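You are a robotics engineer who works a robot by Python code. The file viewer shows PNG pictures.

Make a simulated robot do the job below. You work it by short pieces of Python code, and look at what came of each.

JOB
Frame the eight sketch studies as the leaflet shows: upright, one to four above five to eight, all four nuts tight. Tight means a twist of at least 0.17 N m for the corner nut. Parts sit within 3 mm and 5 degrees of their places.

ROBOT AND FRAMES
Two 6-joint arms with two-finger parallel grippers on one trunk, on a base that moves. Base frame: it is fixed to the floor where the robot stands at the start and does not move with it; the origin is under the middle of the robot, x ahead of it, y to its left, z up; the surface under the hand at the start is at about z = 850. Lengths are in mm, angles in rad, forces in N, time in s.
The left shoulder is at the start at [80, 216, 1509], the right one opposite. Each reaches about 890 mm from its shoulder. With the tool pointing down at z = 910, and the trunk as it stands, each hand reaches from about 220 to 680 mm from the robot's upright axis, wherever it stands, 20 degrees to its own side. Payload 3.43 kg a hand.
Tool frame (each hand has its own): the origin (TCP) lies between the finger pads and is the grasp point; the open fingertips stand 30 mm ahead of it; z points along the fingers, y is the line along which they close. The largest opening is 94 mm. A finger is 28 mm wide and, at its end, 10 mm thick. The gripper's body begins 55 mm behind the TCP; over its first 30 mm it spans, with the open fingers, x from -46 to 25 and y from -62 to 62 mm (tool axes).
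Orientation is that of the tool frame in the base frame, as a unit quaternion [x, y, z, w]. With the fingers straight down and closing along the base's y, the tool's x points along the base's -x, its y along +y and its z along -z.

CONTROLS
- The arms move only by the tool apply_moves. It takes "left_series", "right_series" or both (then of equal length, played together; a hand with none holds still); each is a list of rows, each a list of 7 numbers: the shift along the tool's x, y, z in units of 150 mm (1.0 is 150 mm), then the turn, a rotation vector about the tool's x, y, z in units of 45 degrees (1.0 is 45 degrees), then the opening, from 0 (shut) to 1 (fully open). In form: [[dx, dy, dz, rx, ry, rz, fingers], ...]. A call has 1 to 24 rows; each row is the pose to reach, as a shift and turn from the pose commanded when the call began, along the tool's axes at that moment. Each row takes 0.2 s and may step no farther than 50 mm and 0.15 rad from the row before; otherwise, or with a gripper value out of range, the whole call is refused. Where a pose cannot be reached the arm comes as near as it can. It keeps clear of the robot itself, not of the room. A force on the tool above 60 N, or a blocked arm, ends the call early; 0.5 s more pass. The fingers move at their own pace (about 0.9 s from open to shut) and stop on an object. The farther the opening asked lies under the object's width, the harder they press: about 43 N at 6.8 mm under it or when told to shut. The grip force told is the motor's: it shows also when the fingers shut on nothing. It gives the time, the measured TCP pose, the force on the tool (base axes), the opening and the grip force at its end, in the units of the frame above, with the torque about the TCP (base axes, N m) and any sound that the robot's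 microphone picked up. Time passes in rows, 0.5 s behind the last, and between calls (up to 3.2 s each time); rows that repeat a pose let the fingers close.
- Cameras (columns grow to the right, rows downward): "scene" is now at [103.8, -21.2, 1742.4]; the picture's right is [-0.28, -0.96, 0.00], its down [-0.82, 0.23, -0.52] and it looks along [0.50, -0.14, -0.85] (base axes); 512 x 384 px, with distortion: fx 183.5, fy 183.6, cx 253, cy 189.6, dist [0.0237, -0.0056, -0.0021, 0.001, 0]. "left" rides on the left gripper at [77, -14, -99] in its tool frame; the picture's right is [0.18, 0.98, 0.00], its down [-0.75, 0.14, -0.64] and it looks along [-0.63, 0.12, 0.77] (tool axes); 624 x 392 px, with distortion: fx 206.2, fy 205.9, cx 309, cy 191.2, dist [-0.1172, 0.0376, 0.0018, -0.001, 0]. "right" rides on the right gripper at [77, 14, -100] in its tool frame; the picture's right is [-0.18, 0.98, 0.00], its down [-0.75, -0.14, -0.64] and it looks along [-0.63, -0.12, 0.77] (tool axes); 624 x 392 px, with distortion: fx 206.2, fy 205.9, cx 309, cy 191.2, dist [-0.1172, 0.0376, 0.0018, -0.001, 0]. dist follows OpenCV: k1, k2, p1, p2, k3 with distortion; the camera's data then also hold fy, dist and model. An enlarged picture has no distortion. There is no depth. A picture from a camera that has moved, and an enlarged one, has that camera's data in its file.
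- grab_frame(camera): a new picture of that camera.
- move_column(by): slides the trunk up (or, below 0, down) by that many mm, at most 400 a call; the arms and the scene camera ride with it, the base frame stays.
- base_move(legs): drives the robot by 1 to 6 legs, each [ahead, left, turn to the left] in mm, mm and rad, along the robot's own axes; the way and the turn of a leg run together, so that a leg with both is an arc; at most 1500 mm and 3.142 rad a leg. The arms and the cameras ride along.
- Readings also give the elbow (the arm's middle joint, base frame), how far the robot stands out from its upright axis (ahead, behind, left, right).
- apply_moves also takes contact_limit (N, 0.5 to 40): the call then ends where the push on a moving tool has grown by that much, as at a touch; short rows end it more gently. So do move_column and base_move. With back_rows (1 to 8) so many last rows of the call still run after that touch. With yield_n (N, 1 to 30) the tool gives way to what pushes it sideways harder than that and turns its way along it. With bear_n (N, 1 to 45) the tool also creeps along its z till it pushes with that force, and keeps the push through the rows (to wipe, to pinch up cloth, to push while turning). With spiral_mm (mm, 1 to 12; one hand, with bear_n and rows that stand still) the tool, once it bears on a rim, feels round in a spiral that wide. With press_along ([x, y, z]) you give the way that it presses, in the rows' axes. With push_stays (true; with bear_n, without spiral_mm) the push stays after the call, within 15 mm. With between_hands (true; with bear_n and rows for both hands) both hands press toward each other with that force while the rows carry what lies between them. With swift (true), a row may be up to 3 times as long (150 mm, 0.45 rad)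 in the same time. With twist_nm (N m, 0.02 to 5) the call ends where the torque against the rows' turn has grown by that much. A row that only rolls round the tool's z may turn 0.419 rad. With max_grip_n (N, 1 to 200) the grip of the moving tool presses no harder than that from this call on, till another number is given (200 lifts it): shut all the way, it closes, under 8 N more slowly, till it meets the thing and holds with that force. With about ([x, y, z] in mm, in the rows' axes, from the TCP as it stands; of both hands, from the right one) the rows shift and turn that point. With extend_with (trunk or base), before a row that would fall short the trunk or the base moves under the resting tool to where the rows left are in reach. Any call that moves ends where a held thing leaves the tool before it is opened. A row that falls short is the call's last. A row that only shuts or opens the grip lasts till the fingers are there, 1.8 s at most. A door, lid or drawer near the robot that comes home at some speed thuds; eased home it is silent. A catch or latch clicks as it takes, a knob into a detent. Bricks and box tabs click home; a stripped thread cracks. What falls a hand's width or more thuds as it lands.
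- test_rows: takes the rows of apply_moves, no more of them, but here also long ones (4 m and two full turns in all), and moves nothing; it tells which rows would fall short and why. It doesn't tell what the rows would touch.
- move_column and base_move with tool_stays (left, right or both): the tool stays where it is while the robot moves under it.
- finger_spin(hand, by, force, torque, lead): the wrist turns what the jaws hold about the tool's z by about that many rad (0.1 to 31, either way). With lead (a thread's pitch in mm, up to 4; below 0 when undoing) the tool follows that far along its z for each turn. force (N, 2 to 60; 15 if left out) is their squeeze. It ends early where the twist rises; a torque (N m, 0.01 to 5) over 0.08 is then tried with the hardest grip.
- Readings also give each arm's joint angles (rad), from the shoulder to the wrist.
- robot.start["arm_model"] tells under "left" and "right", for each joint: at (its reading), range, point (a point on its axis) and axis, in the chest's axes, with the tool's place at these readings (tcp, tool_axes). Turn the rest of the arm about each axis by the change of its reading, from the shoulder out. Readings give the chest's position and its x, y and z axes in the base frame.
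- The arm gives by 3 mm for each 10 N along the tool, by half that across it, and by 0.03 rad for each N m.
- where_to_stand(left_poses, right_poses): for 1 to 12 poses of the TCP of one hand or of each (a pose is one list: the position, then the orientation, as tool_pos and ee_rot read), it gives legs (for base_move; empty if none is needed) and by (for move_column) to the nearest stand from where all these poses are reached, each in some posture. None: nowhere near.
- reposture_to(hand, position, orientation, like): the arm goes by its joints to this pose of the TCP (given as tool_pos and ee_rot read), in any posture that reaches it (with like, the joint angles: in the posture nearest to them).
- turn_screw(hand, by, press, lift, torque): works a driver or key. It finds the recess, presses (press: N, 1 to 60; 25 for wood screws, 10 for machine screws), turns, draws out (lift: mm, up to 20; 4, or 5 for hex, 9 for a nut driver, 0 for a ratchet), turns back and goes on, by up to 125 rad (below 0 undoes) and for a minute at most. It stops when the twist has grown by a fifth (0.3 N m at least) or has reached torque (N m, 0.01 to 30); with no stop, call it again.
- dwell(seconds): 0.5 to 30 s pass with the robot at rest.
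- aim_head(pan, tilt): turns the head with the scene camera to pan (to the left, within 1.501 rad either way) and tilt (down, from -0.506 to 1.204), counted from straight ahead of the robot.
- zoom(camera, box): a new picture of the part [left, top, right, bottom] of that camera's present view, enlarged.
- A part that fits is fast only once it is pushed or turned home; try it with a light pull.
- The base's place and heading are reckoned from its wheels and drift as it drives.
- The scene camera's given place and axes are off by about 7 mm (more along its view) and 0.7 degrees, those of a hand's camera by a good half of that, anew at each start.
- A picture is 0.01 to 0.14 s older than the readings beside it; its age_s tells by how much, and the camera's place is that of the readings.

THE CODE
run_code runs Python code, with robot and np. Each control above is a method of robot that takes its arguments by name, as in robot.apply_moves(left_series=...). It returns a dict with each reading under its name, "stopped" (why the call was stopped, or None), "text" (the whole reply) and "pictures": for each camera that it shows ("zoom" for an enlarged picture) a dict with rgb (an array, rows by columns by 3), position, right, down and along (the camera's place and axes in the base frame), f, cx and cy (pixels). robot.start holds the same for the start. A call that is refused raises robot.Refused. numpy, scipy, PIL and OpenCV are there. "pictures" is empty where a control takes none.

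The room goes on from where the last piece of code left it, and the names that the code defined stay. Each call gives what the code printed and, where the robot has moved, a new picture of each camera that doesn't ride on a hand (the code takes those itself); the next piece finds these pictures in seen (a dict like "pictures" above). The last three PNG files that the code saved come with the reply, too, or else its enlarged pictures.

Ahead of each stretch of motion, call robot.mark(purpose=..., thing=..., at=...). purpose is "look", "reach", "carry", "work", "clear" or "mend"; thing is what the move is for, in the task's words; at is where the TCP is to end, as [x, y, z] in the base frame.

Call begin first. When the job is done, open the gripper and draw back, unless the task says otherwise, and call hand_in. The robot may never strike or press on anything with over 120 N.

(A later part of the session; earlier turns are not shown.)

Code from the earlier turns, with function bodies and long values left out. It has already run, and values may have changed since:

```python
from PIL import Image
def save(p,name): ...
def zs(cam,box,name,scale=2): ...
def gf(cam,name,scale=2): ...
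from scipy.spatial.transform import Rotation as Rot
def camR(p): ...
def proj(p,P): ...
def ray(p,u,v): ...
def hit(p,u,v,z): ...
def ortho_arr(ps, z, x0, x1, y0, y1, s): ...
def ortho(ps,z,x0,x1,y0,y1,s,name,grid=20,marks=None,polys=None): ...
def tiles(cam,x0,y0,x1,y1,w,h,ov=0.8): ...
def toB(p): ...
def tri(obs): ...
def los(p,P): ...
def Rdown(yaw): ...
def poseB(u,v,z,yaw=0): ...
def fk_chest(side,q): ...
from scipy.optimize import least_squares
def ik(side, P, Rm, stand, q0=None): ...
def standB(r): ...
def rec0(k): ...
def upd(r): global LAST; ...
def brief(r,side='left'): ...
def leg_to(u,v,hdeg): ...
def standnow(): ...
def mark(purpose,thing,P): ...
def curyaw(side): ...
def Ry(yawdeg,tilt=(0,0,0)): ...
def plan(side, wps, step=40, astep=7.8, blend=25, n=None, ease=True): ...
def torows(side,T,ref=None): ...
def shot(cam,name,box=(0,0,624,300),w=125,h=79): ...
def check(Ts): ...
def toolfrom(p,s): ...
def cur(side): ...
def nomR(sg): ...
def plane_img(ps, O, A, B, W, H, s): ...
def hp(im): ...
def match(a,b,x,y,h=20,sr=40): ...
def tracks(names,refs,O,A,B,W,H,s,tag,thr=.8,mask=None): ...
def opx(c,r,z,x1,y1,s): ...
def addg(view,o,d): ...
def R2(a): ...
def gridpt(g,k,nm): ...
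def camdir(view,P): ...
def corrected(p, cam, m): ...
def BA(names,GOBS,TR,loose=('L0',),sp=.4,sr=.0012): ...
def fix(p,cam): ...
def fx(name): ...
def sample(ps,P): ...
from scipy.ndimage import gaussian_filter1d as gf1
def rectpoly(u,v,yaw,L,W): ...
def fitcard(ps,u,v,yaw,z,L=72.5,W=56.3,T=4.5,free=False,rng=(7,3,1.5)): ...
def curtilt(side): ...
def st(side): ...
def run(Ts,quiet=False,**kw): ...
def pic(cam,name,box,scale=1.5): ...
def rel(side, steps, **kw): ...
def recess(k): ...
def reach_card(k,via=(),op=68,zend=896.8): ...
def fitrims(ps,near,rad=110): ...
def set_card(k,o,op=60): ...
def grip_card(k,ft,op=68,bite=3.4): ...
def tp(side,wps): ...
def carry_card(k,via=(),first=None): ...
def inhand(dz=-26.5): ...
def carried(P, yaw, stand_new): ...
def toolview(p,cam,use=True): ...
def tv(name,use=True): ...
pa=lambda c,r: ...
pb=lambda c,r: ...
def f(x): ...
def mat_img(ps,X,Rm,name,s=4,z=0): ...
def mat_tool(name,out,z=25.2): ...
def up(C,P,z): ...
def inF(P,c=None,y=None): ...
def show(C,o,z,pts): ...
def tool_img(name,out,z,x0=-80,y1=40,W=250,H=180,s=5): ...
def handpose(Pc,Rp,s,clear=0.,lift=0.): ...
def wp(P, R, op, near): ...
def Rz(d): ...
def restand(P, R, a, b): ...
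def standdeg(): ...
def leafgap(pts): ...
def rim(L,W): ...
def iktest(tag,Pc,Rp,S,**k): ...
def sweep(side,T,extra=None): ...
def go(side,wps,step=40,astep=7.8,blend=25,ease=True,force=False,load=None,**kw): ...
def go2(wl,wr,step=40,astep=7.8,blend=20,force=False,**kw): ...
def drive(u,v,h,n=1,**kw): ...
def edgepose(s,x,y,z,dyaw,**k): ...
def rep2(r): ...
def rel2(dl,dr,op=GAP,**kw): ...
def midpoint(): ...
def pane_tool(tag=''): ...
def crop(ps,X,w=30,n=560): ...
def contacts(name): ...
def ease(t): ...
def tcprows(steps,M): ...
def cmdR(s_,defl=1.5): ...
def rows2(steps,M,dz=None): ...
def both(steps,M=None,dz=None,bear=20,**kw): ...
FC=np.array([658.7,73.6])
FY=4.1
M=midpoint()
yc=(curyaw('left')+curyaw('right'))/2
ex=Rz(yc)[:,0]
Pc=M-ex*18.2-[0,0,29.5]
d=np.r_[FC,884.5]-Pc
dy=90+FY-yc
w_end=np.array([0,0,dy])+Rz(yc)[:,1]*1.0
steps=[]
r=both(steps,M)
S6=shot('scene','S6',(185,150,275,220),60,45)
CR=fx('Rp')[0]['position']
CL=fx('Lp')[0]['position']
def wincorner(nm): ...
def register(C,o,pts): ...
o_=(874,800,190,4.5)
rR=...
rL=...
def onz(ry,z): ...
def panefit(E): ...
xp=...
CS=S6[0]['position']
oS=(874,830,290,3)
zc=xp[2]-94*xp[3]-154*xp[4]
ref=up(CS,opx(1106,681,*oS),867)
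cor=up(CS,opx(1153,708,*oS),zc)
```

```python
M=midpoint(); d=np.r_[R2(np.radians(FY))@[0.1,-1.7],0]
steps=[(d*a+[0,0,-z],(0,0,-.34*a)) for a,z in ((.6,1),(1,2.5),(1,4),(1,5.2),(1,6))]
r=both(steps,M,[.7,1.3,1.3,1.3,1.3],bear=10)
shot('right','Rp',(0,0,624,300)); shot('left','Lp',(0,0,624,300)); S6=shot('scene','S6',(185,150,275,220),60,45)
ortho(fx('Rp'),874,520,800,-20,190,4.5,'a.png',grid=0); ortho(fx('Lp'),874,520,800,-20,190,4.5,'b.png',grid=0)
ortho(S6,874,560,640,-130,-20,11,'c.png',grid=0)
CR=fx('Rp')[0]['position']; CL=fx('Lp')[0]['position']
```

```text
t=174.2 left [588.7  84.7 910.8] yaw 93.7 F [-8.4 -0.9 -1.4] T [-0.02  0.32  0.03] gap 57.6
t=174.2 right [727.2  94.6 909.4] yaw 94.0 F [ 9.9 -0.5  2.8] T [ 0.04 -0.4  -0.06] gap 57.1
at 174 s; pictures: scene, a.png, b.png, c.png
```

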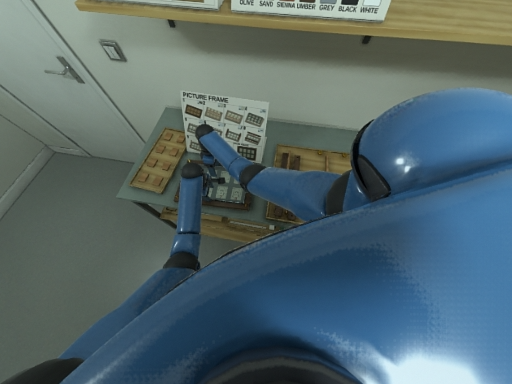

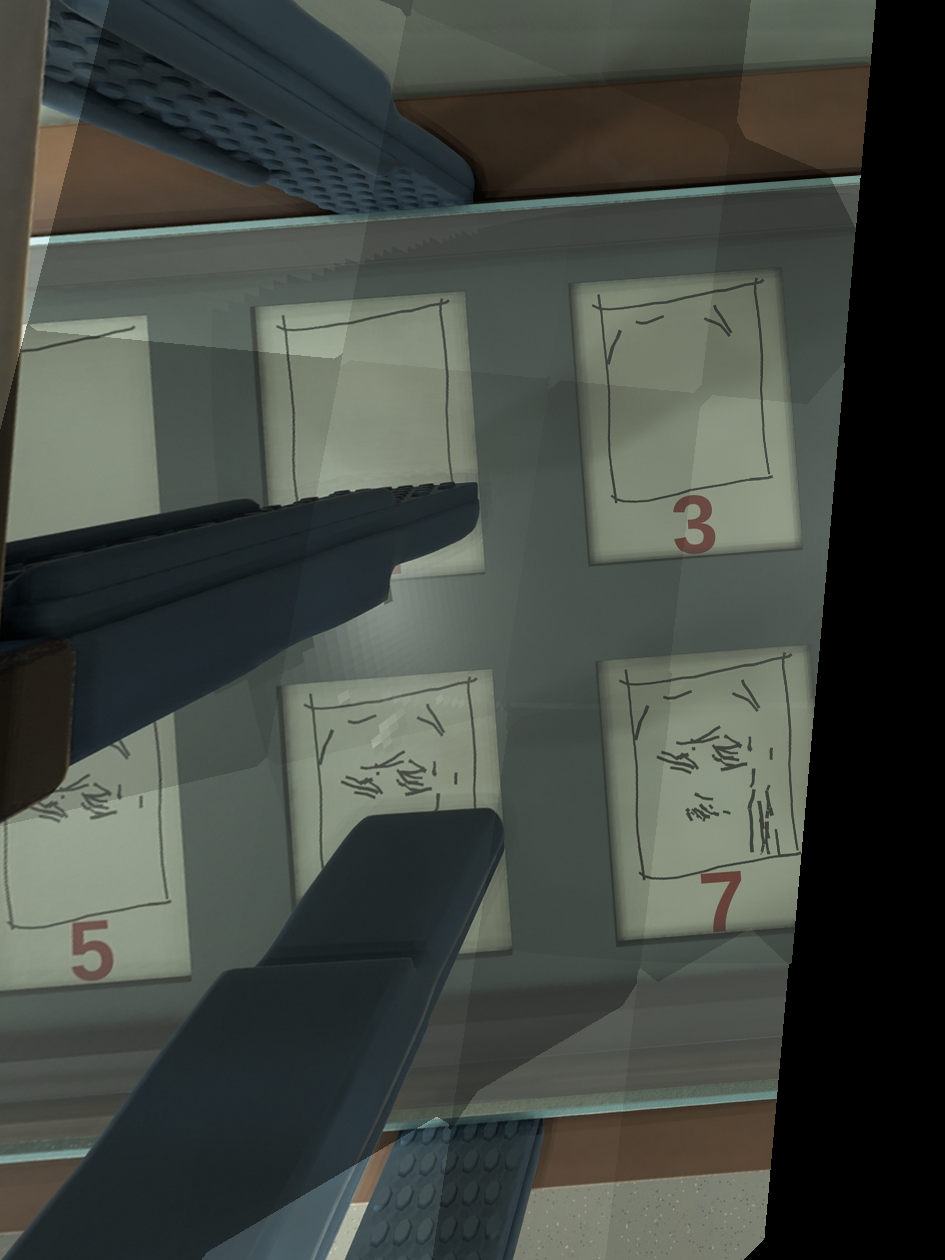

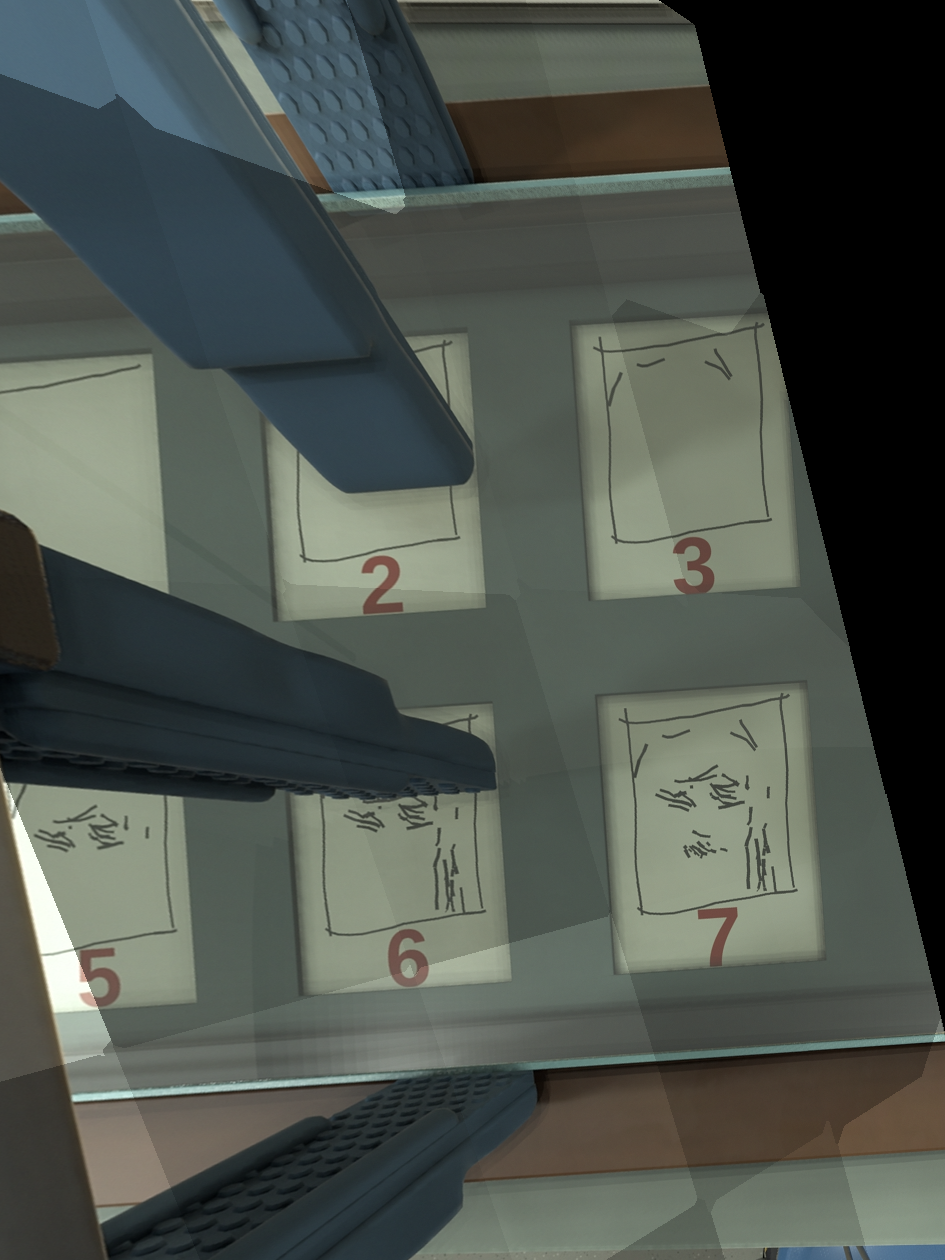

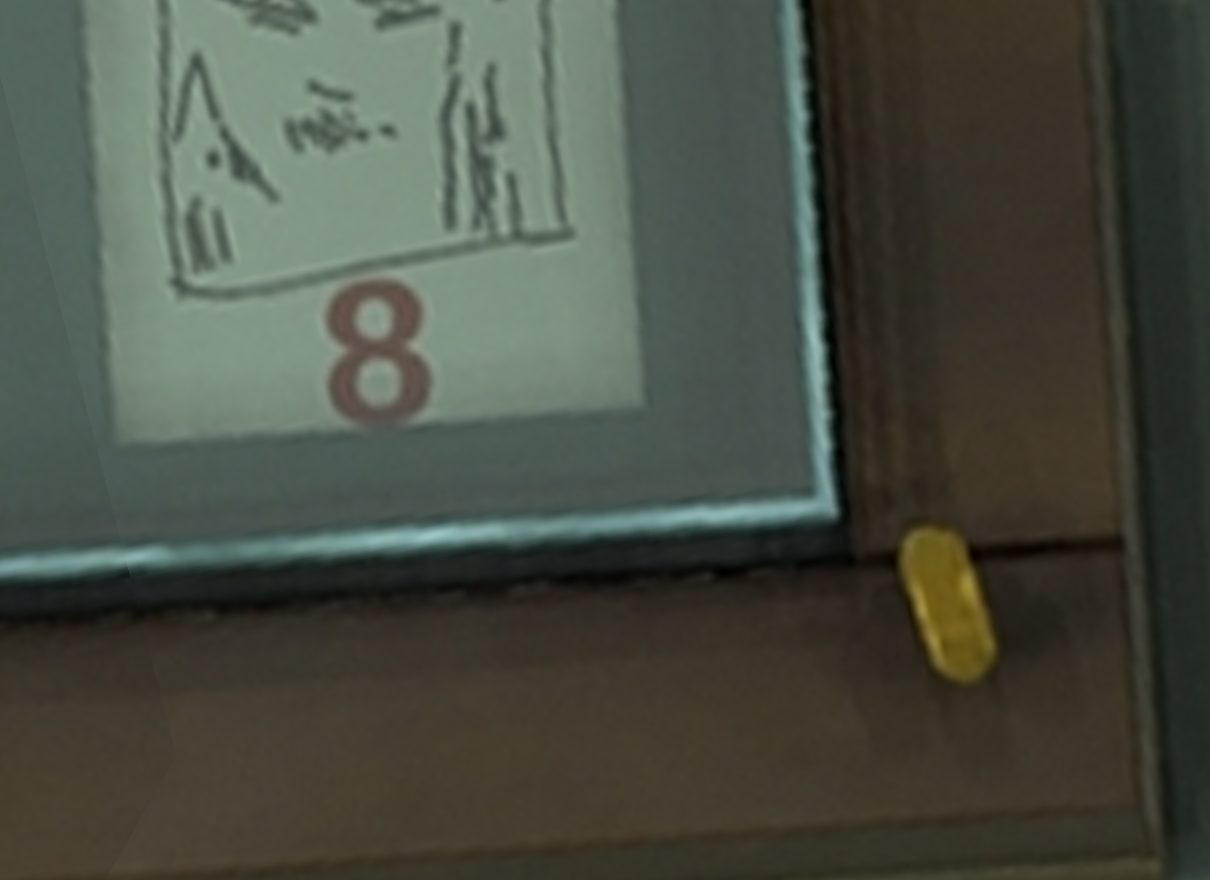

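```python
rR=register(CR,o_,{'2FL':(250,307),'2FR':(465,292),'2NR':(485,573),'3FL':(569,283),'3FR':(781,267),'3NL':(589,565),'3NR':(802,548),'6FL':(277,686),'6FR':(492,670),'6NR':(512,954),'7FL':(596,661),'7NL':(616,946),'1FR':(147,315),'5NR':(191,980)})
rL=register(CL,o_,{'2FR':(468,328),'2NR':(485,607),'2NL':(273,621),'3FL':(569,321),'3NL':(588,600),'3NR':(799,586),'6FR':(492,702),'6NR':(511,980),'6NL':(298,996),'7FL':(595,694),'7FR':(807,680),'7NL':(613,974),'7NR':(825,959),'5NR':(196,1002)})
xp=panefit([(rR(30,237),1),(rR(861,176),1),(rR(0,1163),-1),(rR(776,1099),-1),(rL(0,215),1),(rL(730,168),1),(rL(73,1102),-1),(rL(945,1042),-1)])
```

```text
cam in frame [  64.2   -57.61 1009.48] [-0.36 -0.47 -4.31] max 0.331946874933962
cam in frame [ -68.68  -61.44 1012.84] [-0.15 -0.1  -3.89] max 0.3237896224564665
pane: across -0.63 yaw -0.02 top 882.0 far-up -0.66 deg left-up -0.03 deg 0.3267041970737665
at 174 s; pictures: none, as the robot has not moved
```

```python
ea=Rz(FY)[:,0]; ez=np.array([0,0,1.])
mark('clear','pane',cur('right')[0]+ea*5)
T_=(0,0,.8,1.6,2.3,3,3.8,5)
r=rel2([-ea*t-ez*z for t,z in zip(T_,(1.2,2.2,2.2,2.2,2.2,2.1,2,1.8))],[ea*t+ez*z for t,z in zip(T_,(0,.2,.3,.4,.5,.6,.7,.8))])
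shot('right','Rp',(0,0,624,300)); shot('left','Lp',(0,0,624,300)); S6=shot('scene','S6',(185,150,275,220),60,45)
ortho(fx('Rp'),874,520,800,-20,190,4.5,'a.png',grid=0); ortho(fx('Lp'),874,520,800,-20,190,4.5,'b.png',grid=0)
ortho(S6,874,560,640,-130,-20,11,'c.png',grid=0)
CR=fx('Rp')[0]['position']; CL=fx('Lp')[0]['position']
```

```text
t=177.0 left [588.4  86.3 910.5] yaw 93.7 F [ 0.2 -0.6  0.1] T [-0.01 -0.02  0.  ] gap 56.1
t=177.0 right [727.7  94.9 909.6] yaw 94.1 F [0.7 0.7 6.8] T [ 0.07 -0.22 -0.02] gap 55.8
at 177 s; pictures: scene, a.png, b.png, c.png
```

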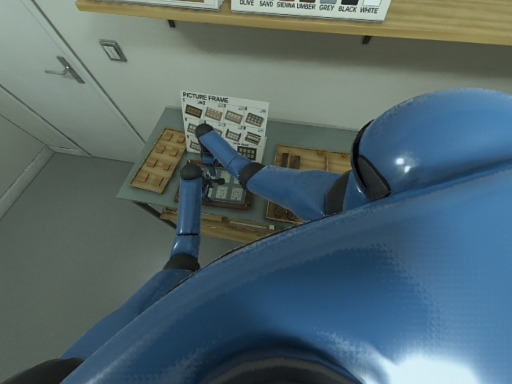

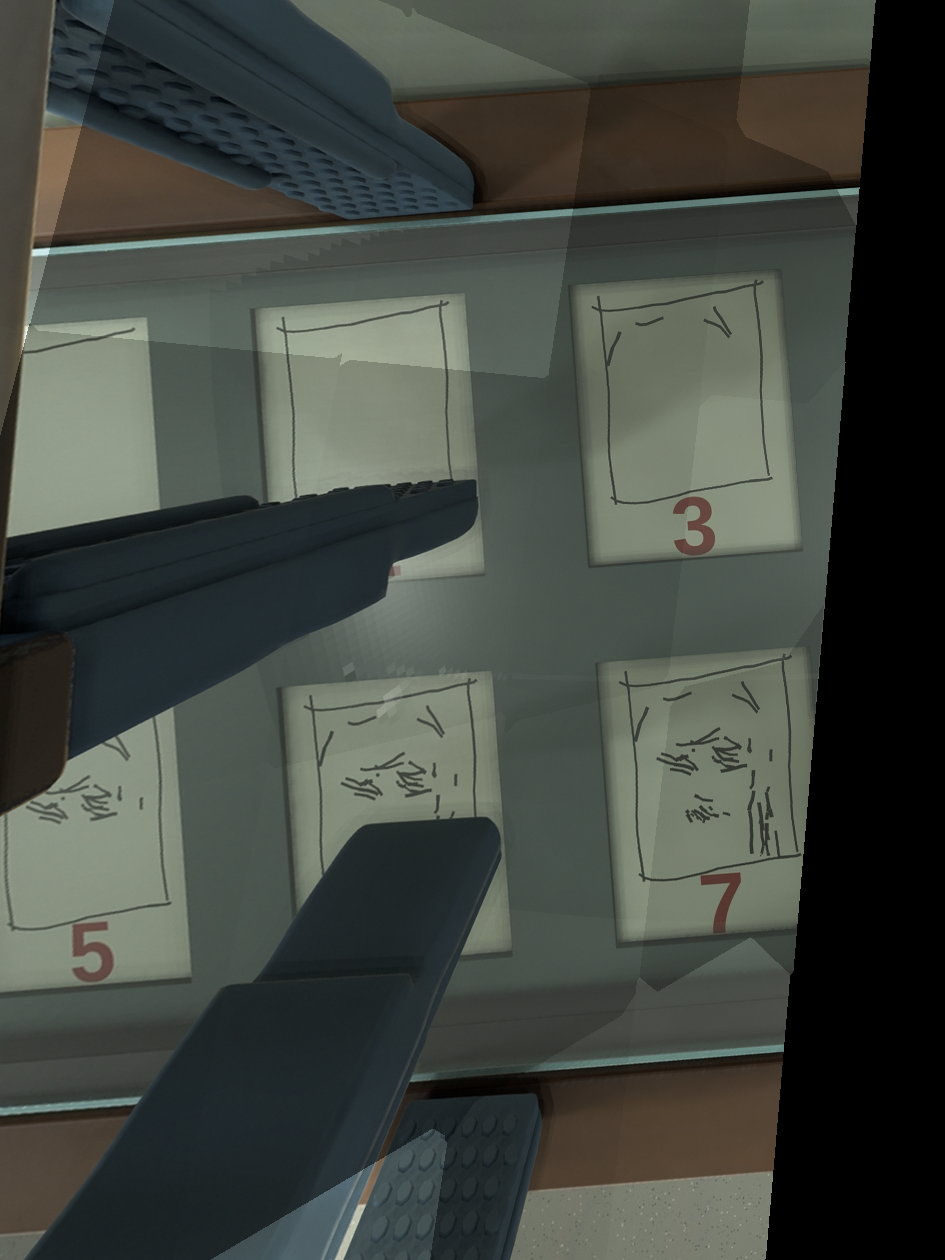

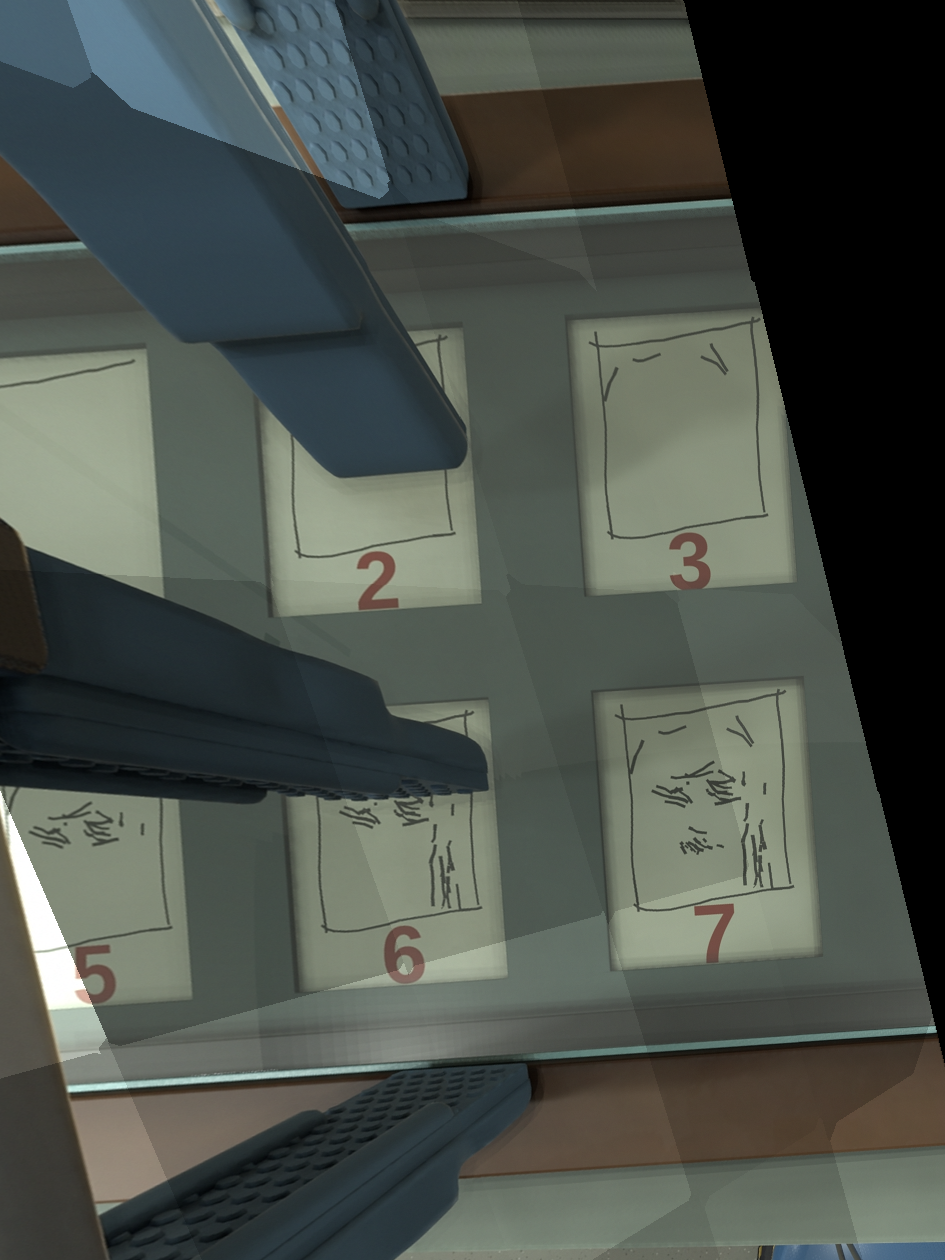

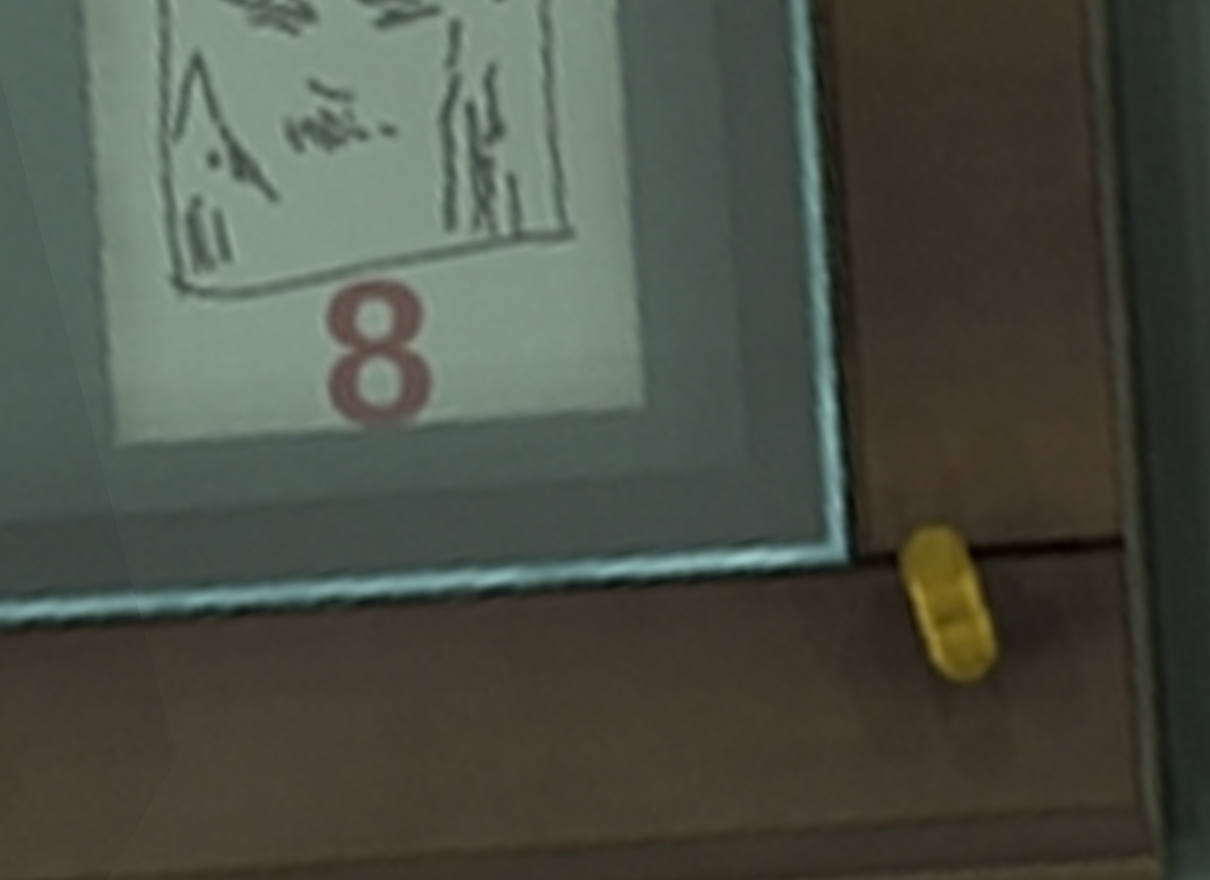

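```python
SE=(192,-70,32); S_=standdeg()
wl=wp(*restand(np.array([680,385,968.]),Ry(0),SE,S_),0,20); wr=wp(*restand(np.array([648,-596,948.]),Ry(2),SE,S_),42,20)
print(np.array(wl[:5]),np.array(wr[:5]))
PL=cur('left')[0]; PR=cur('right')[0]
mark('reach','short bar',[650,-596,897])
go2([(PL[0]-2,PL[1],935,93.7,56,tuple(curtilt('left'))),(570,130,958,80,45),(*wl[:2],965,*wl[3:])],[(PR[0]+2,PR[1],935,94,56,tuple(curtilt('right'))),(730,40,955,88,52),wr],blend=14)
drive(*SE)
shot('right','R14',(0,0,624,300)); shot('left','L17',(0,0,624,300)); S7=shot('scene','S7',(195,150,305,230),60,45)
ortho(fx('R14'),873.5,550,810,-680,-520,5,'a.png',grid=10)
ortho(fx('L17'),874,560,800,100,290,4.5,'b.png',grid=0)
ortho(S7,874,520,830,-140,290,3,'c.png',grid=0)
print(fx('R14')[0]['position'])
```

```text
[584.33 302.62 968.    10.64   0.  ] [ 734.07 -667.41  948.     12.64   42.  ]
t=182.3 left [583.8 302.  963.8] yaw 10.9 tilt [-0.3 -0.1] F [ 0.6 -0.2  1. ] gap 0.1 grip 32.9 
t=182.3 right [ 731.3 -667.4  943.9] yaw 12.8 tilt [-0.2  0.5] F [ 0.  -0.4  0.1] gap 42.1 grip 0.0 
t=184.1 stand 191.7 -67.0 32.1 None []
left at [676.75 383.42 964.93] yaw 0.10 tilt [-0.17 -0.05  0.  ]
right at [ 642.68 -595.71  942.73] yaw 1.95 tilt [0.1  0.41 0.  ]
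[ 566.26 -582.96 1041.41]
at 184 s; pictures: scene, a.png, b.png, c.png
```

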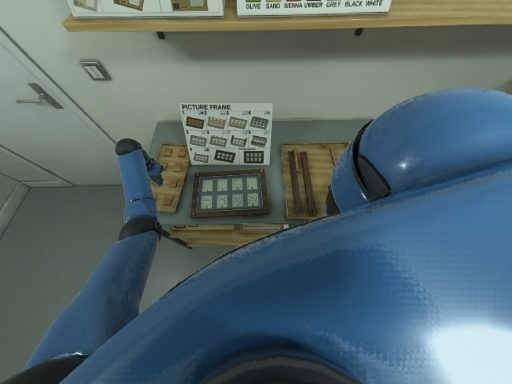

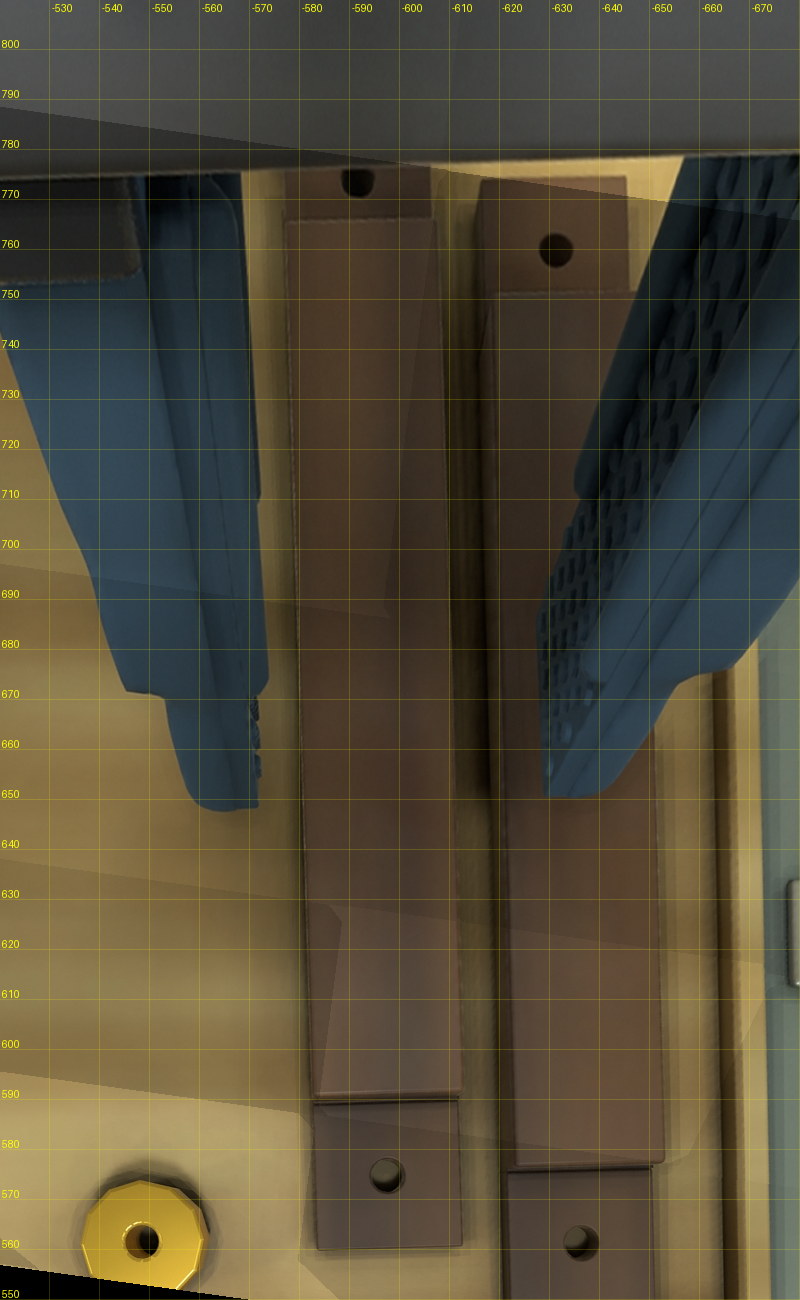

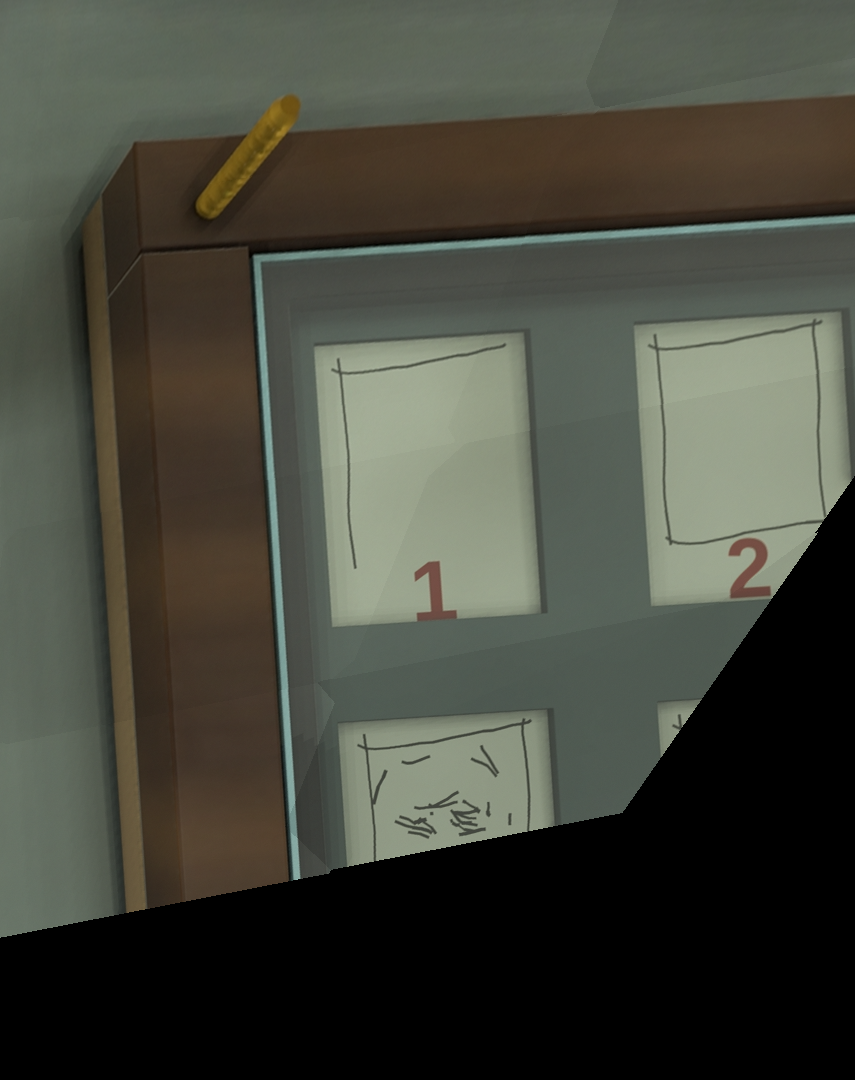

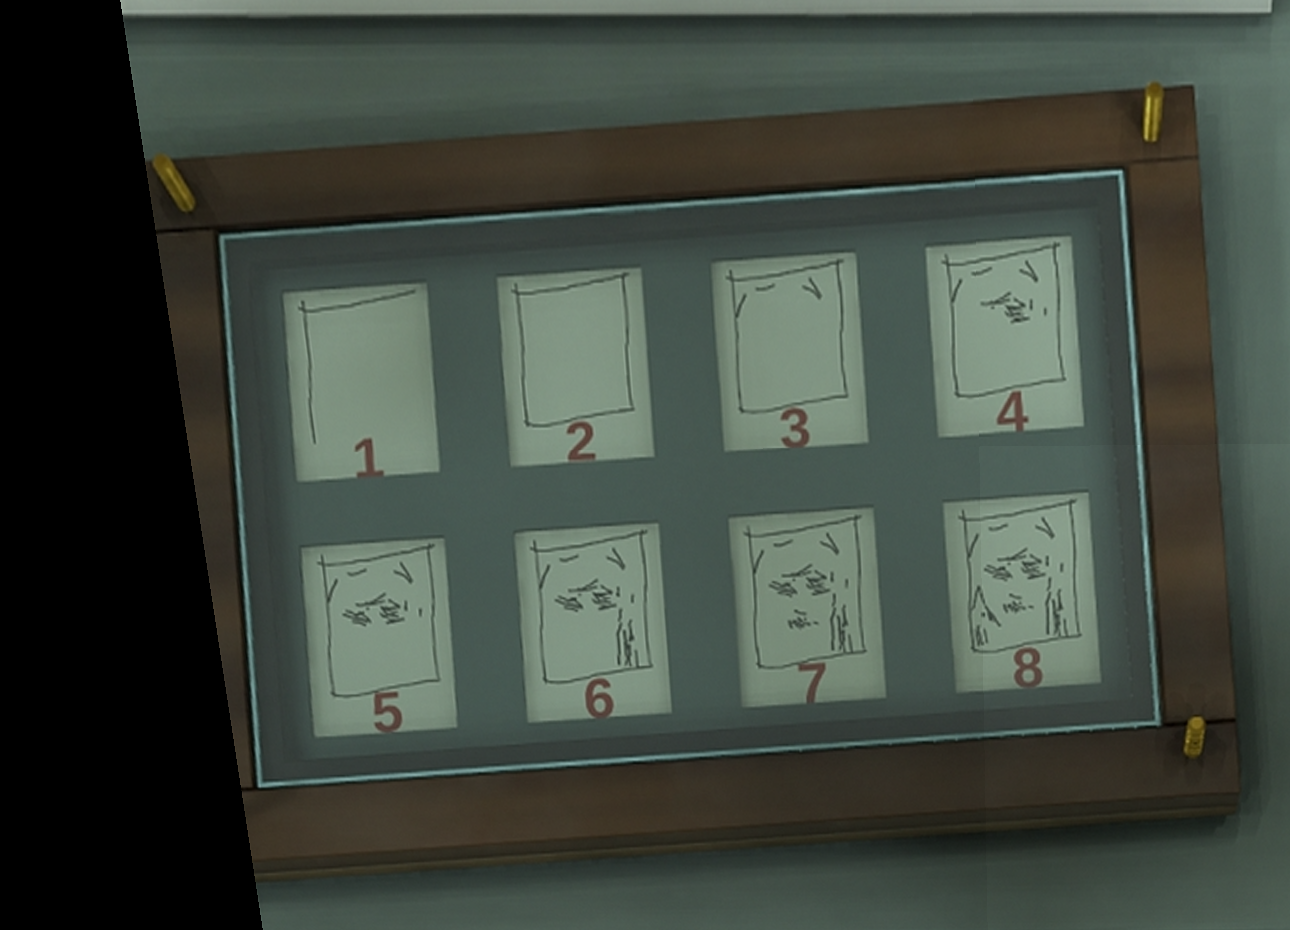

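```python
mark('reach','short bar',[652,-577,902])
go('right',[(652,-577,918,1.75,38),(652,-577,906,1.75,38)],step=16,blend=6)
r=rel('right',[(0,0,-z,0,38) for z in (1.5,3,4,5,6,7)],contact_limit=3)
```

```text
t=186.0 right [ 652.3 -574.3  907.5] yaw 2.0 tilt [-0.2 -0. ] F [-0.2 -0.1  0.1] gap 37.9 grip 0.1 
t=187.5 right [ 651.7 -575.   901. ] yaw 2.1 F [-1.   0.7  2.3] T [-0.03  0.02  0.01] gap 37.9 grip 0.0
at 188 s; pictures: scene
```

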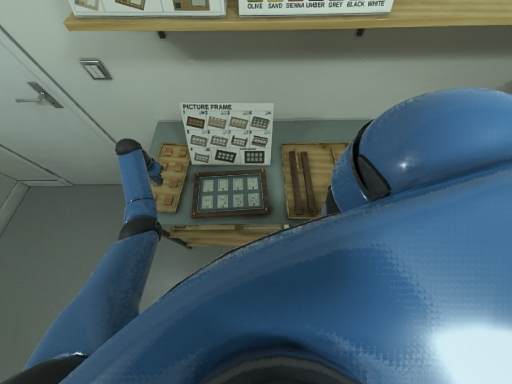

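```python
mark('work','short bar',[652,-565,901])
r=rel('right',[(0,1,-.4,0,38),(0,4,-.4,0,38),(0,8,-.4,0,38),(0,10.5,-.4,0,38),(0,10.5,2.5,0,38),(0,6,5,0,38),(.3,-4,5,0,38),(.4,-11,4.5,0,38)])
shot('right','R15',(0,0,624,300))
tool_img('R15','a.png',cur('right')[0][2]-871.2,x0=-80,y1=60,W=130,H=180,s=6)
```

```text
t=189.5 right [ 652.3 -585.2  904.3] yaw 2.1 F [0.8 0.4 0.3] T [-0.01  0.03 -0.03] gap 37.9 grip 0.1
at 190 s; pictures: scene, a.png
```

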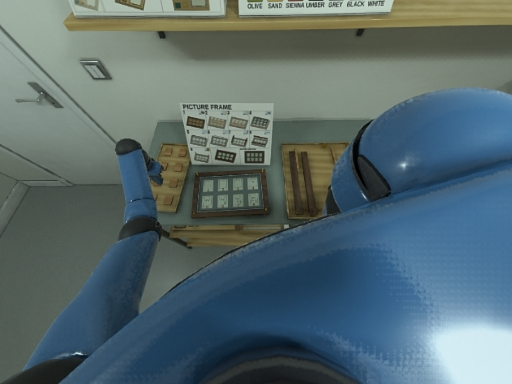

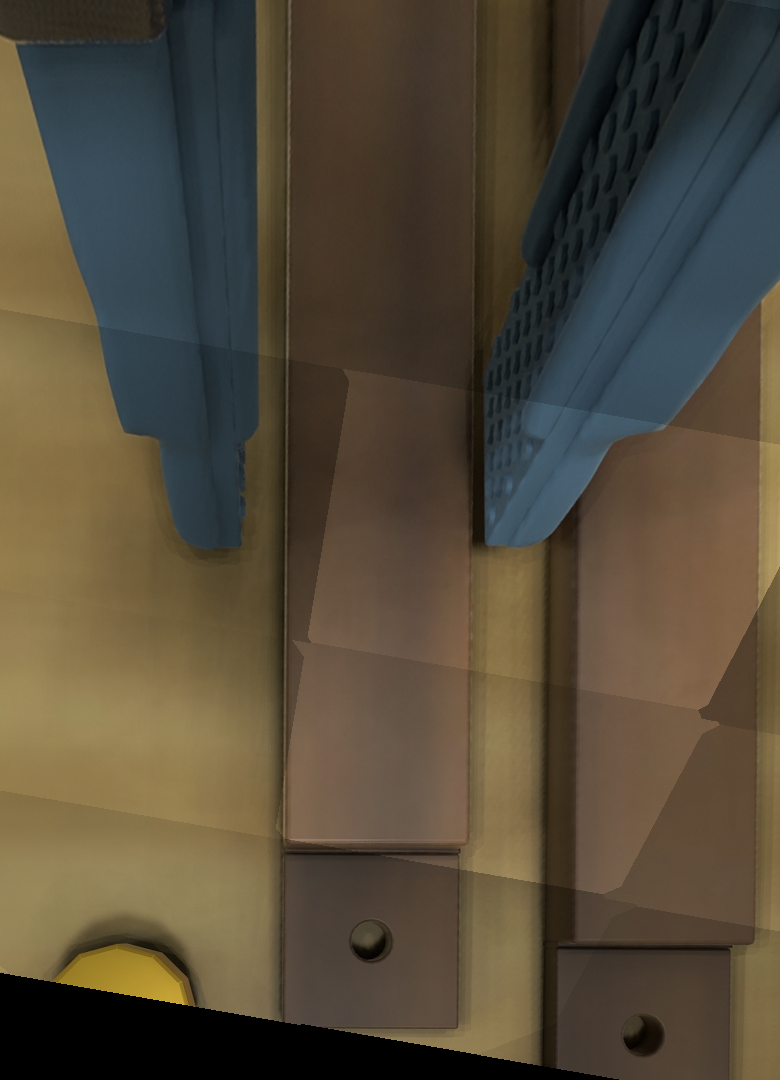

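```python
mark('reach','short bar',[652,-588,893])
r=rel('right',[(.1,-3,-1.5,-.45,38),(.1,-3.1,-7,-.45,38),(.1,-3.1,-11,-.45,38),(.1,-3.1,-11,-.45,0)])
assert 27<r['right_finger_gap']<33
FC=np.array([658.6,72.0]); FY=3.6
def stud(a,b): return FC+R2(np.radians(FY))@[a*104.4,b*164.5]
Tg=stud(-1,1)+R2(np.radians(FY))@[76.7,0]; print(Tg)
BARS=np.array([(x,y,z) for x in (92,-148) for y in (-15,15) for z in (22,37)],float)
P,R=cur('right')
mark('carry','short bar',[*Tg,910])
go('right',[(P[0],P[1],920,1.6,0),(650,-550,950,2,0),(655,-210,952,3,0),(*Tg,950,FY,0),(*Tg,940,FY,0)],step=36,blend=16,load=BARS)
shot('right','R16',(0,0,624,300)); shot('left','L18',(0,0,624,300))
tool_img('R16','a.png',29.2,x0=-80,y1=60,W=130,H=180,s=6)
ortho(fx('L18'),898,700,800,190,290,9,'b.png',grid=10)
```

```text
t=191.2 right [ 653.3 -588.3  894.3] yaw 1.5 F [ 0.3 -0.4  0.6] T [-0.02  0.02  0.03] gap 30.0 grip 42.7  
[620.63 234.44]
t=197.5 right [623.6 237.4 939.2] yaw 3.4 tilt [ 0.1 -0. ] F [-0.2 -0.8 -0.9] gap 30.0 grip 43.1
at 197 s; pictures: scene, a.png, b.png
```

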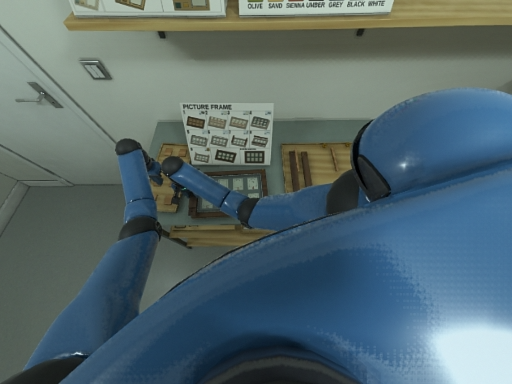

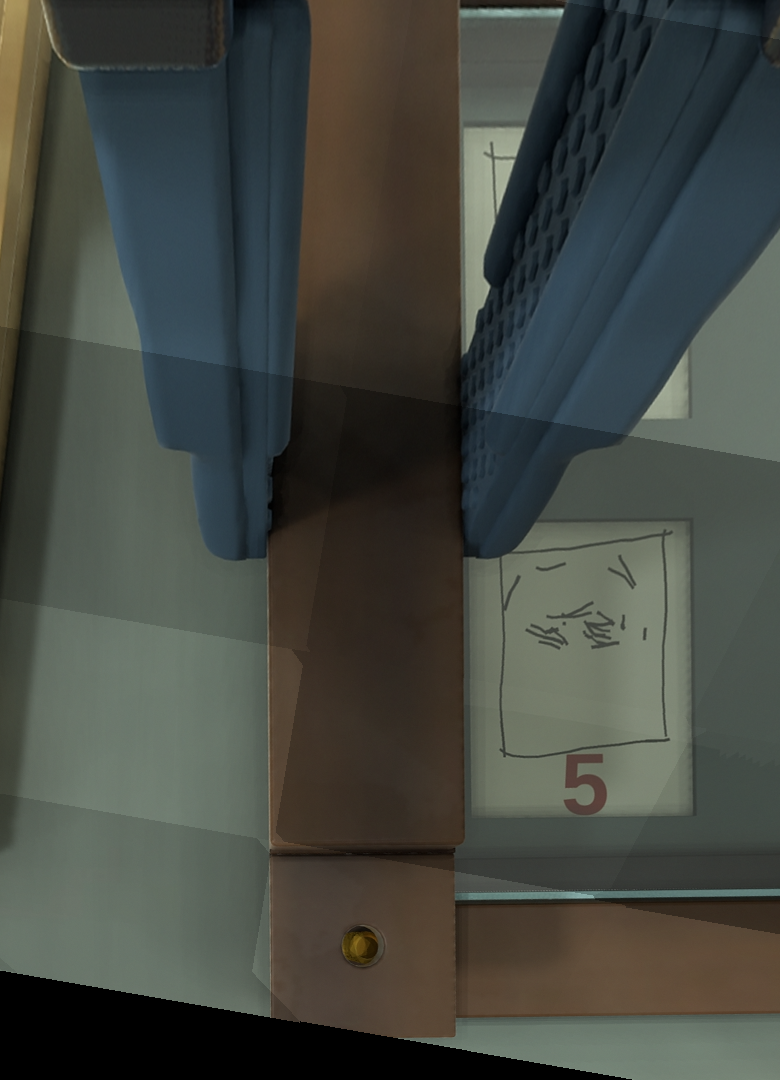

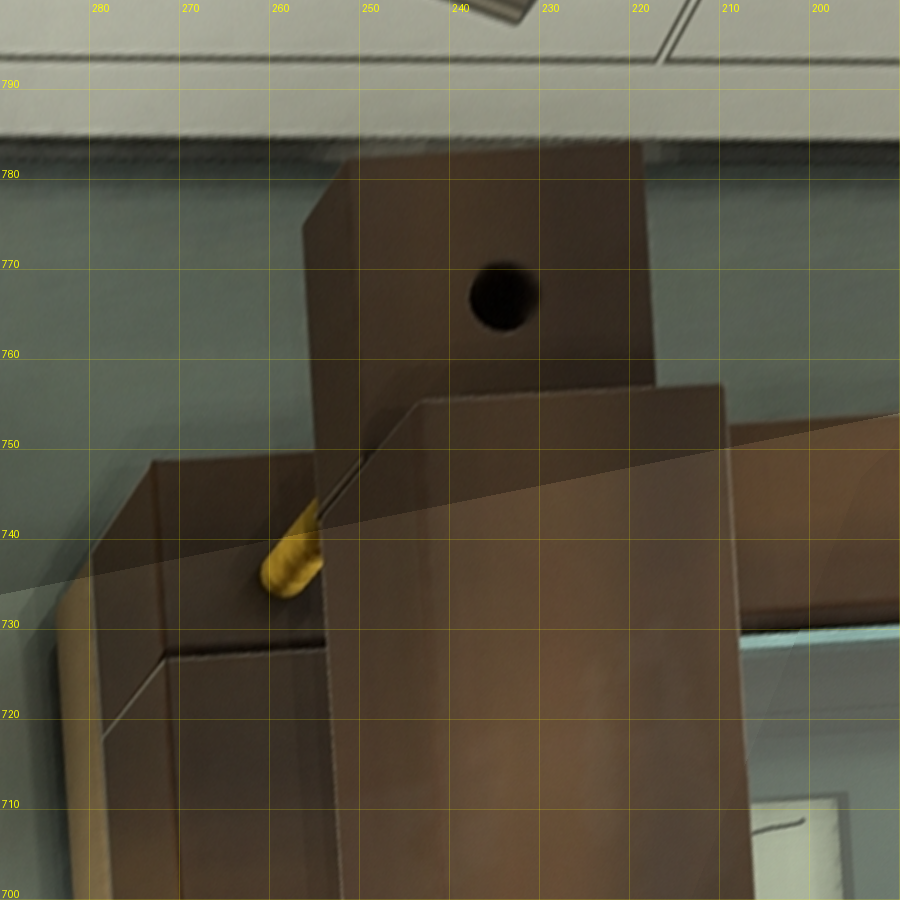

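```python
def hole_img(name,z,x=77,y=0,w=12,s=30):
    return plane_img(tv(name),np.array([x-w,y+w,z]),np.array([0,-1.,0]),np.array([1.,0,0]),2*w*s,2*w*s,s)
def gam(im,g=.7): return (255*np.clip(im/np.percentile(im,99.5),0,1)**g).astype(np.uint8)
Image.fromarray(gam(hole_img('R16',30.3))).save('a.png')
def edge_line(ps,A,B,w=2.5,n=30,pol=0,ch=None):
    # strongest edge near the segment A-B (points at a fixed height); returns two points on the fitted line
    A=np.array(A,float); B=np.array(B,float); e=(B-A)/np.linalg.norm(B-A); nn=np.cross([0,0,1.],e); t=np.arange(-w,w+.01,.05); s_=np.linspace(0,1,n)
    P=A+s_[:,None,None]*(B-A)+t[None,:,None]*nn; I=np.log(sample(ps,P)+12); g=gf1(I,3,axis=1,order=1)
    g=np.linalg.norm(g,axis=2) if ch is None else pol*(g@np.array(ch,float))
    o=t[g.argmax(1)]; so=least_squares(lambda x:x[0]+x[1]*s_-o,[np.median(o),0],loss='cauchy',f_scale=.1)
    a=A+nn*so.x[0]; b=B+nn*so.x.sum()
    return a,b,np.degrees(np.arctan2((b-a)[1],(b-a)[0])),int((np.abs(so.fun)<.15).sum())
P,R=cur('right'); W=lambda x,y,z:P+R@[x,y,z]; ps=fx('R16')
zt=P[2]-22.9
print('bar right',edge_line(ps,W(58,-15.5,22.9),W(-70,-15,22.9),w=1.2))
print('bar left',edge_line(ps,W(58,15,22.9),W(15,15,22.9),w=1.5))
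F3=lambda a,b,z:np.r_[FC+np.array([1.8,2.5])+R2(np.radians(FY))@[a,b],z]
ortho(ps,867,520,780,120,260,5,'b.png',grid=20)
print(ps[0]['position'])
```

```text
bar right (array([566.66, 218.19, 916.27]), array([694.36, 226.94, 916.35]), np.float64(3.9202409484320797), 29)
bar left (array([564.81, 248.89, 916.31]), array([607.71, 251.8 , 916.34]), np.float64(3.8781650535534444), 29)
[ 546.1   248.15 1037.31]
at 197 s; pictures: a.png, b.png
```

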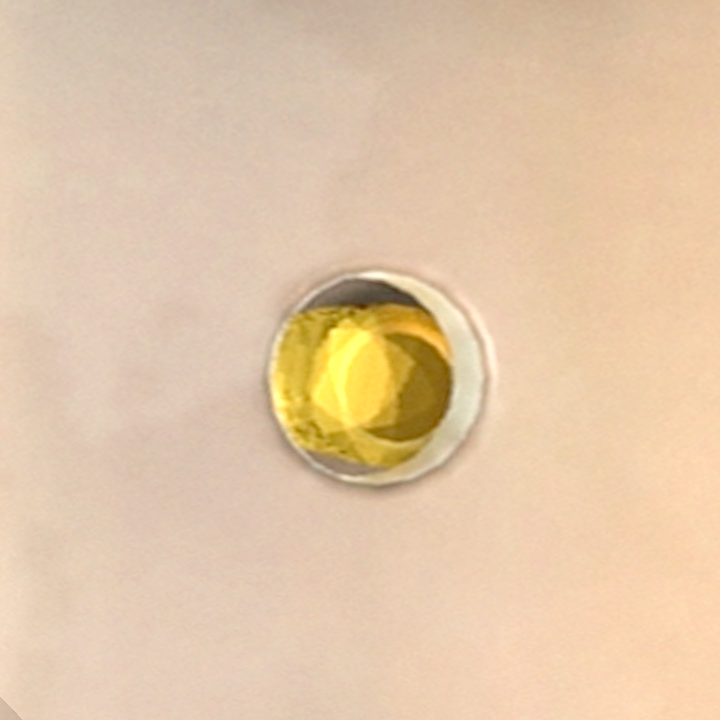

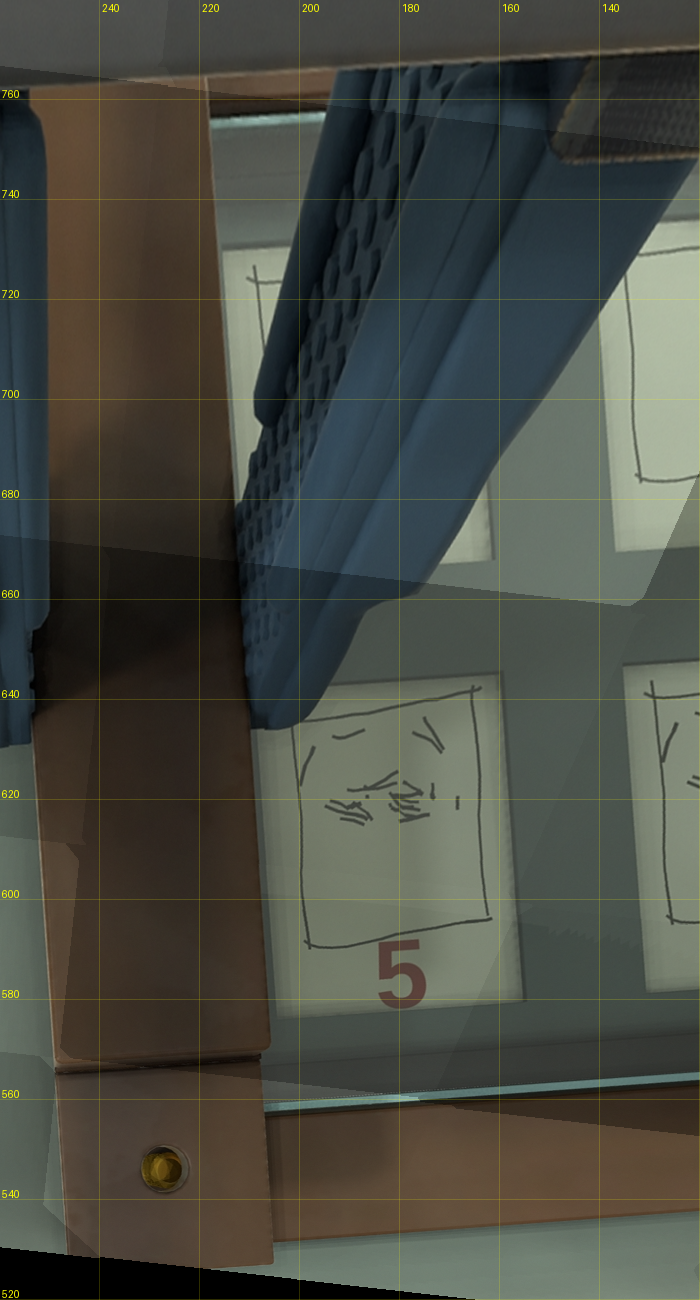

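```python
def lower(d,dy,depth,lim=5):
    zs_=[z for z in (.5,2,4,6,9,13,17,21,25,29,33) if z<depth-2.5]+[depth-2,depth-1,depth,depth+.8]
    return rel('right',[(d[0],d[1],-z,dy,0) for z in zs_],contact_limit=lim)
r=lower((-.1,-1.65),.27,27.7)
shot('right','R17',(0,0,624,300)); shot('left','L19',(0,0,624,300))
tool_img('R17','a.png',30.3,x0=-80,y1=60,W=130,H=180,s=6)
ortho(fx('L19'),881,700,800,190,290,9,'b.png',grid=10)
```

```text
t=199.1 right [623.5 235.  934.6] yaw 3.8 F [-0.5  0.4  0.3] T [ 0.04  0.05 -0.06] gap 30.0 grip 42.9 stopped in row 6 (right hand): the force on the tool changed by as much as was asked; the commanded pose now lies on the row's line, as far along as the tool got ["stopped in row 6 (right hand): the force on the tool changed by as much as was asked; the commanded pose now lies on the row's line, as far along as the tool got"]
at 199 s; pictures: scene, a.png, b.png
```

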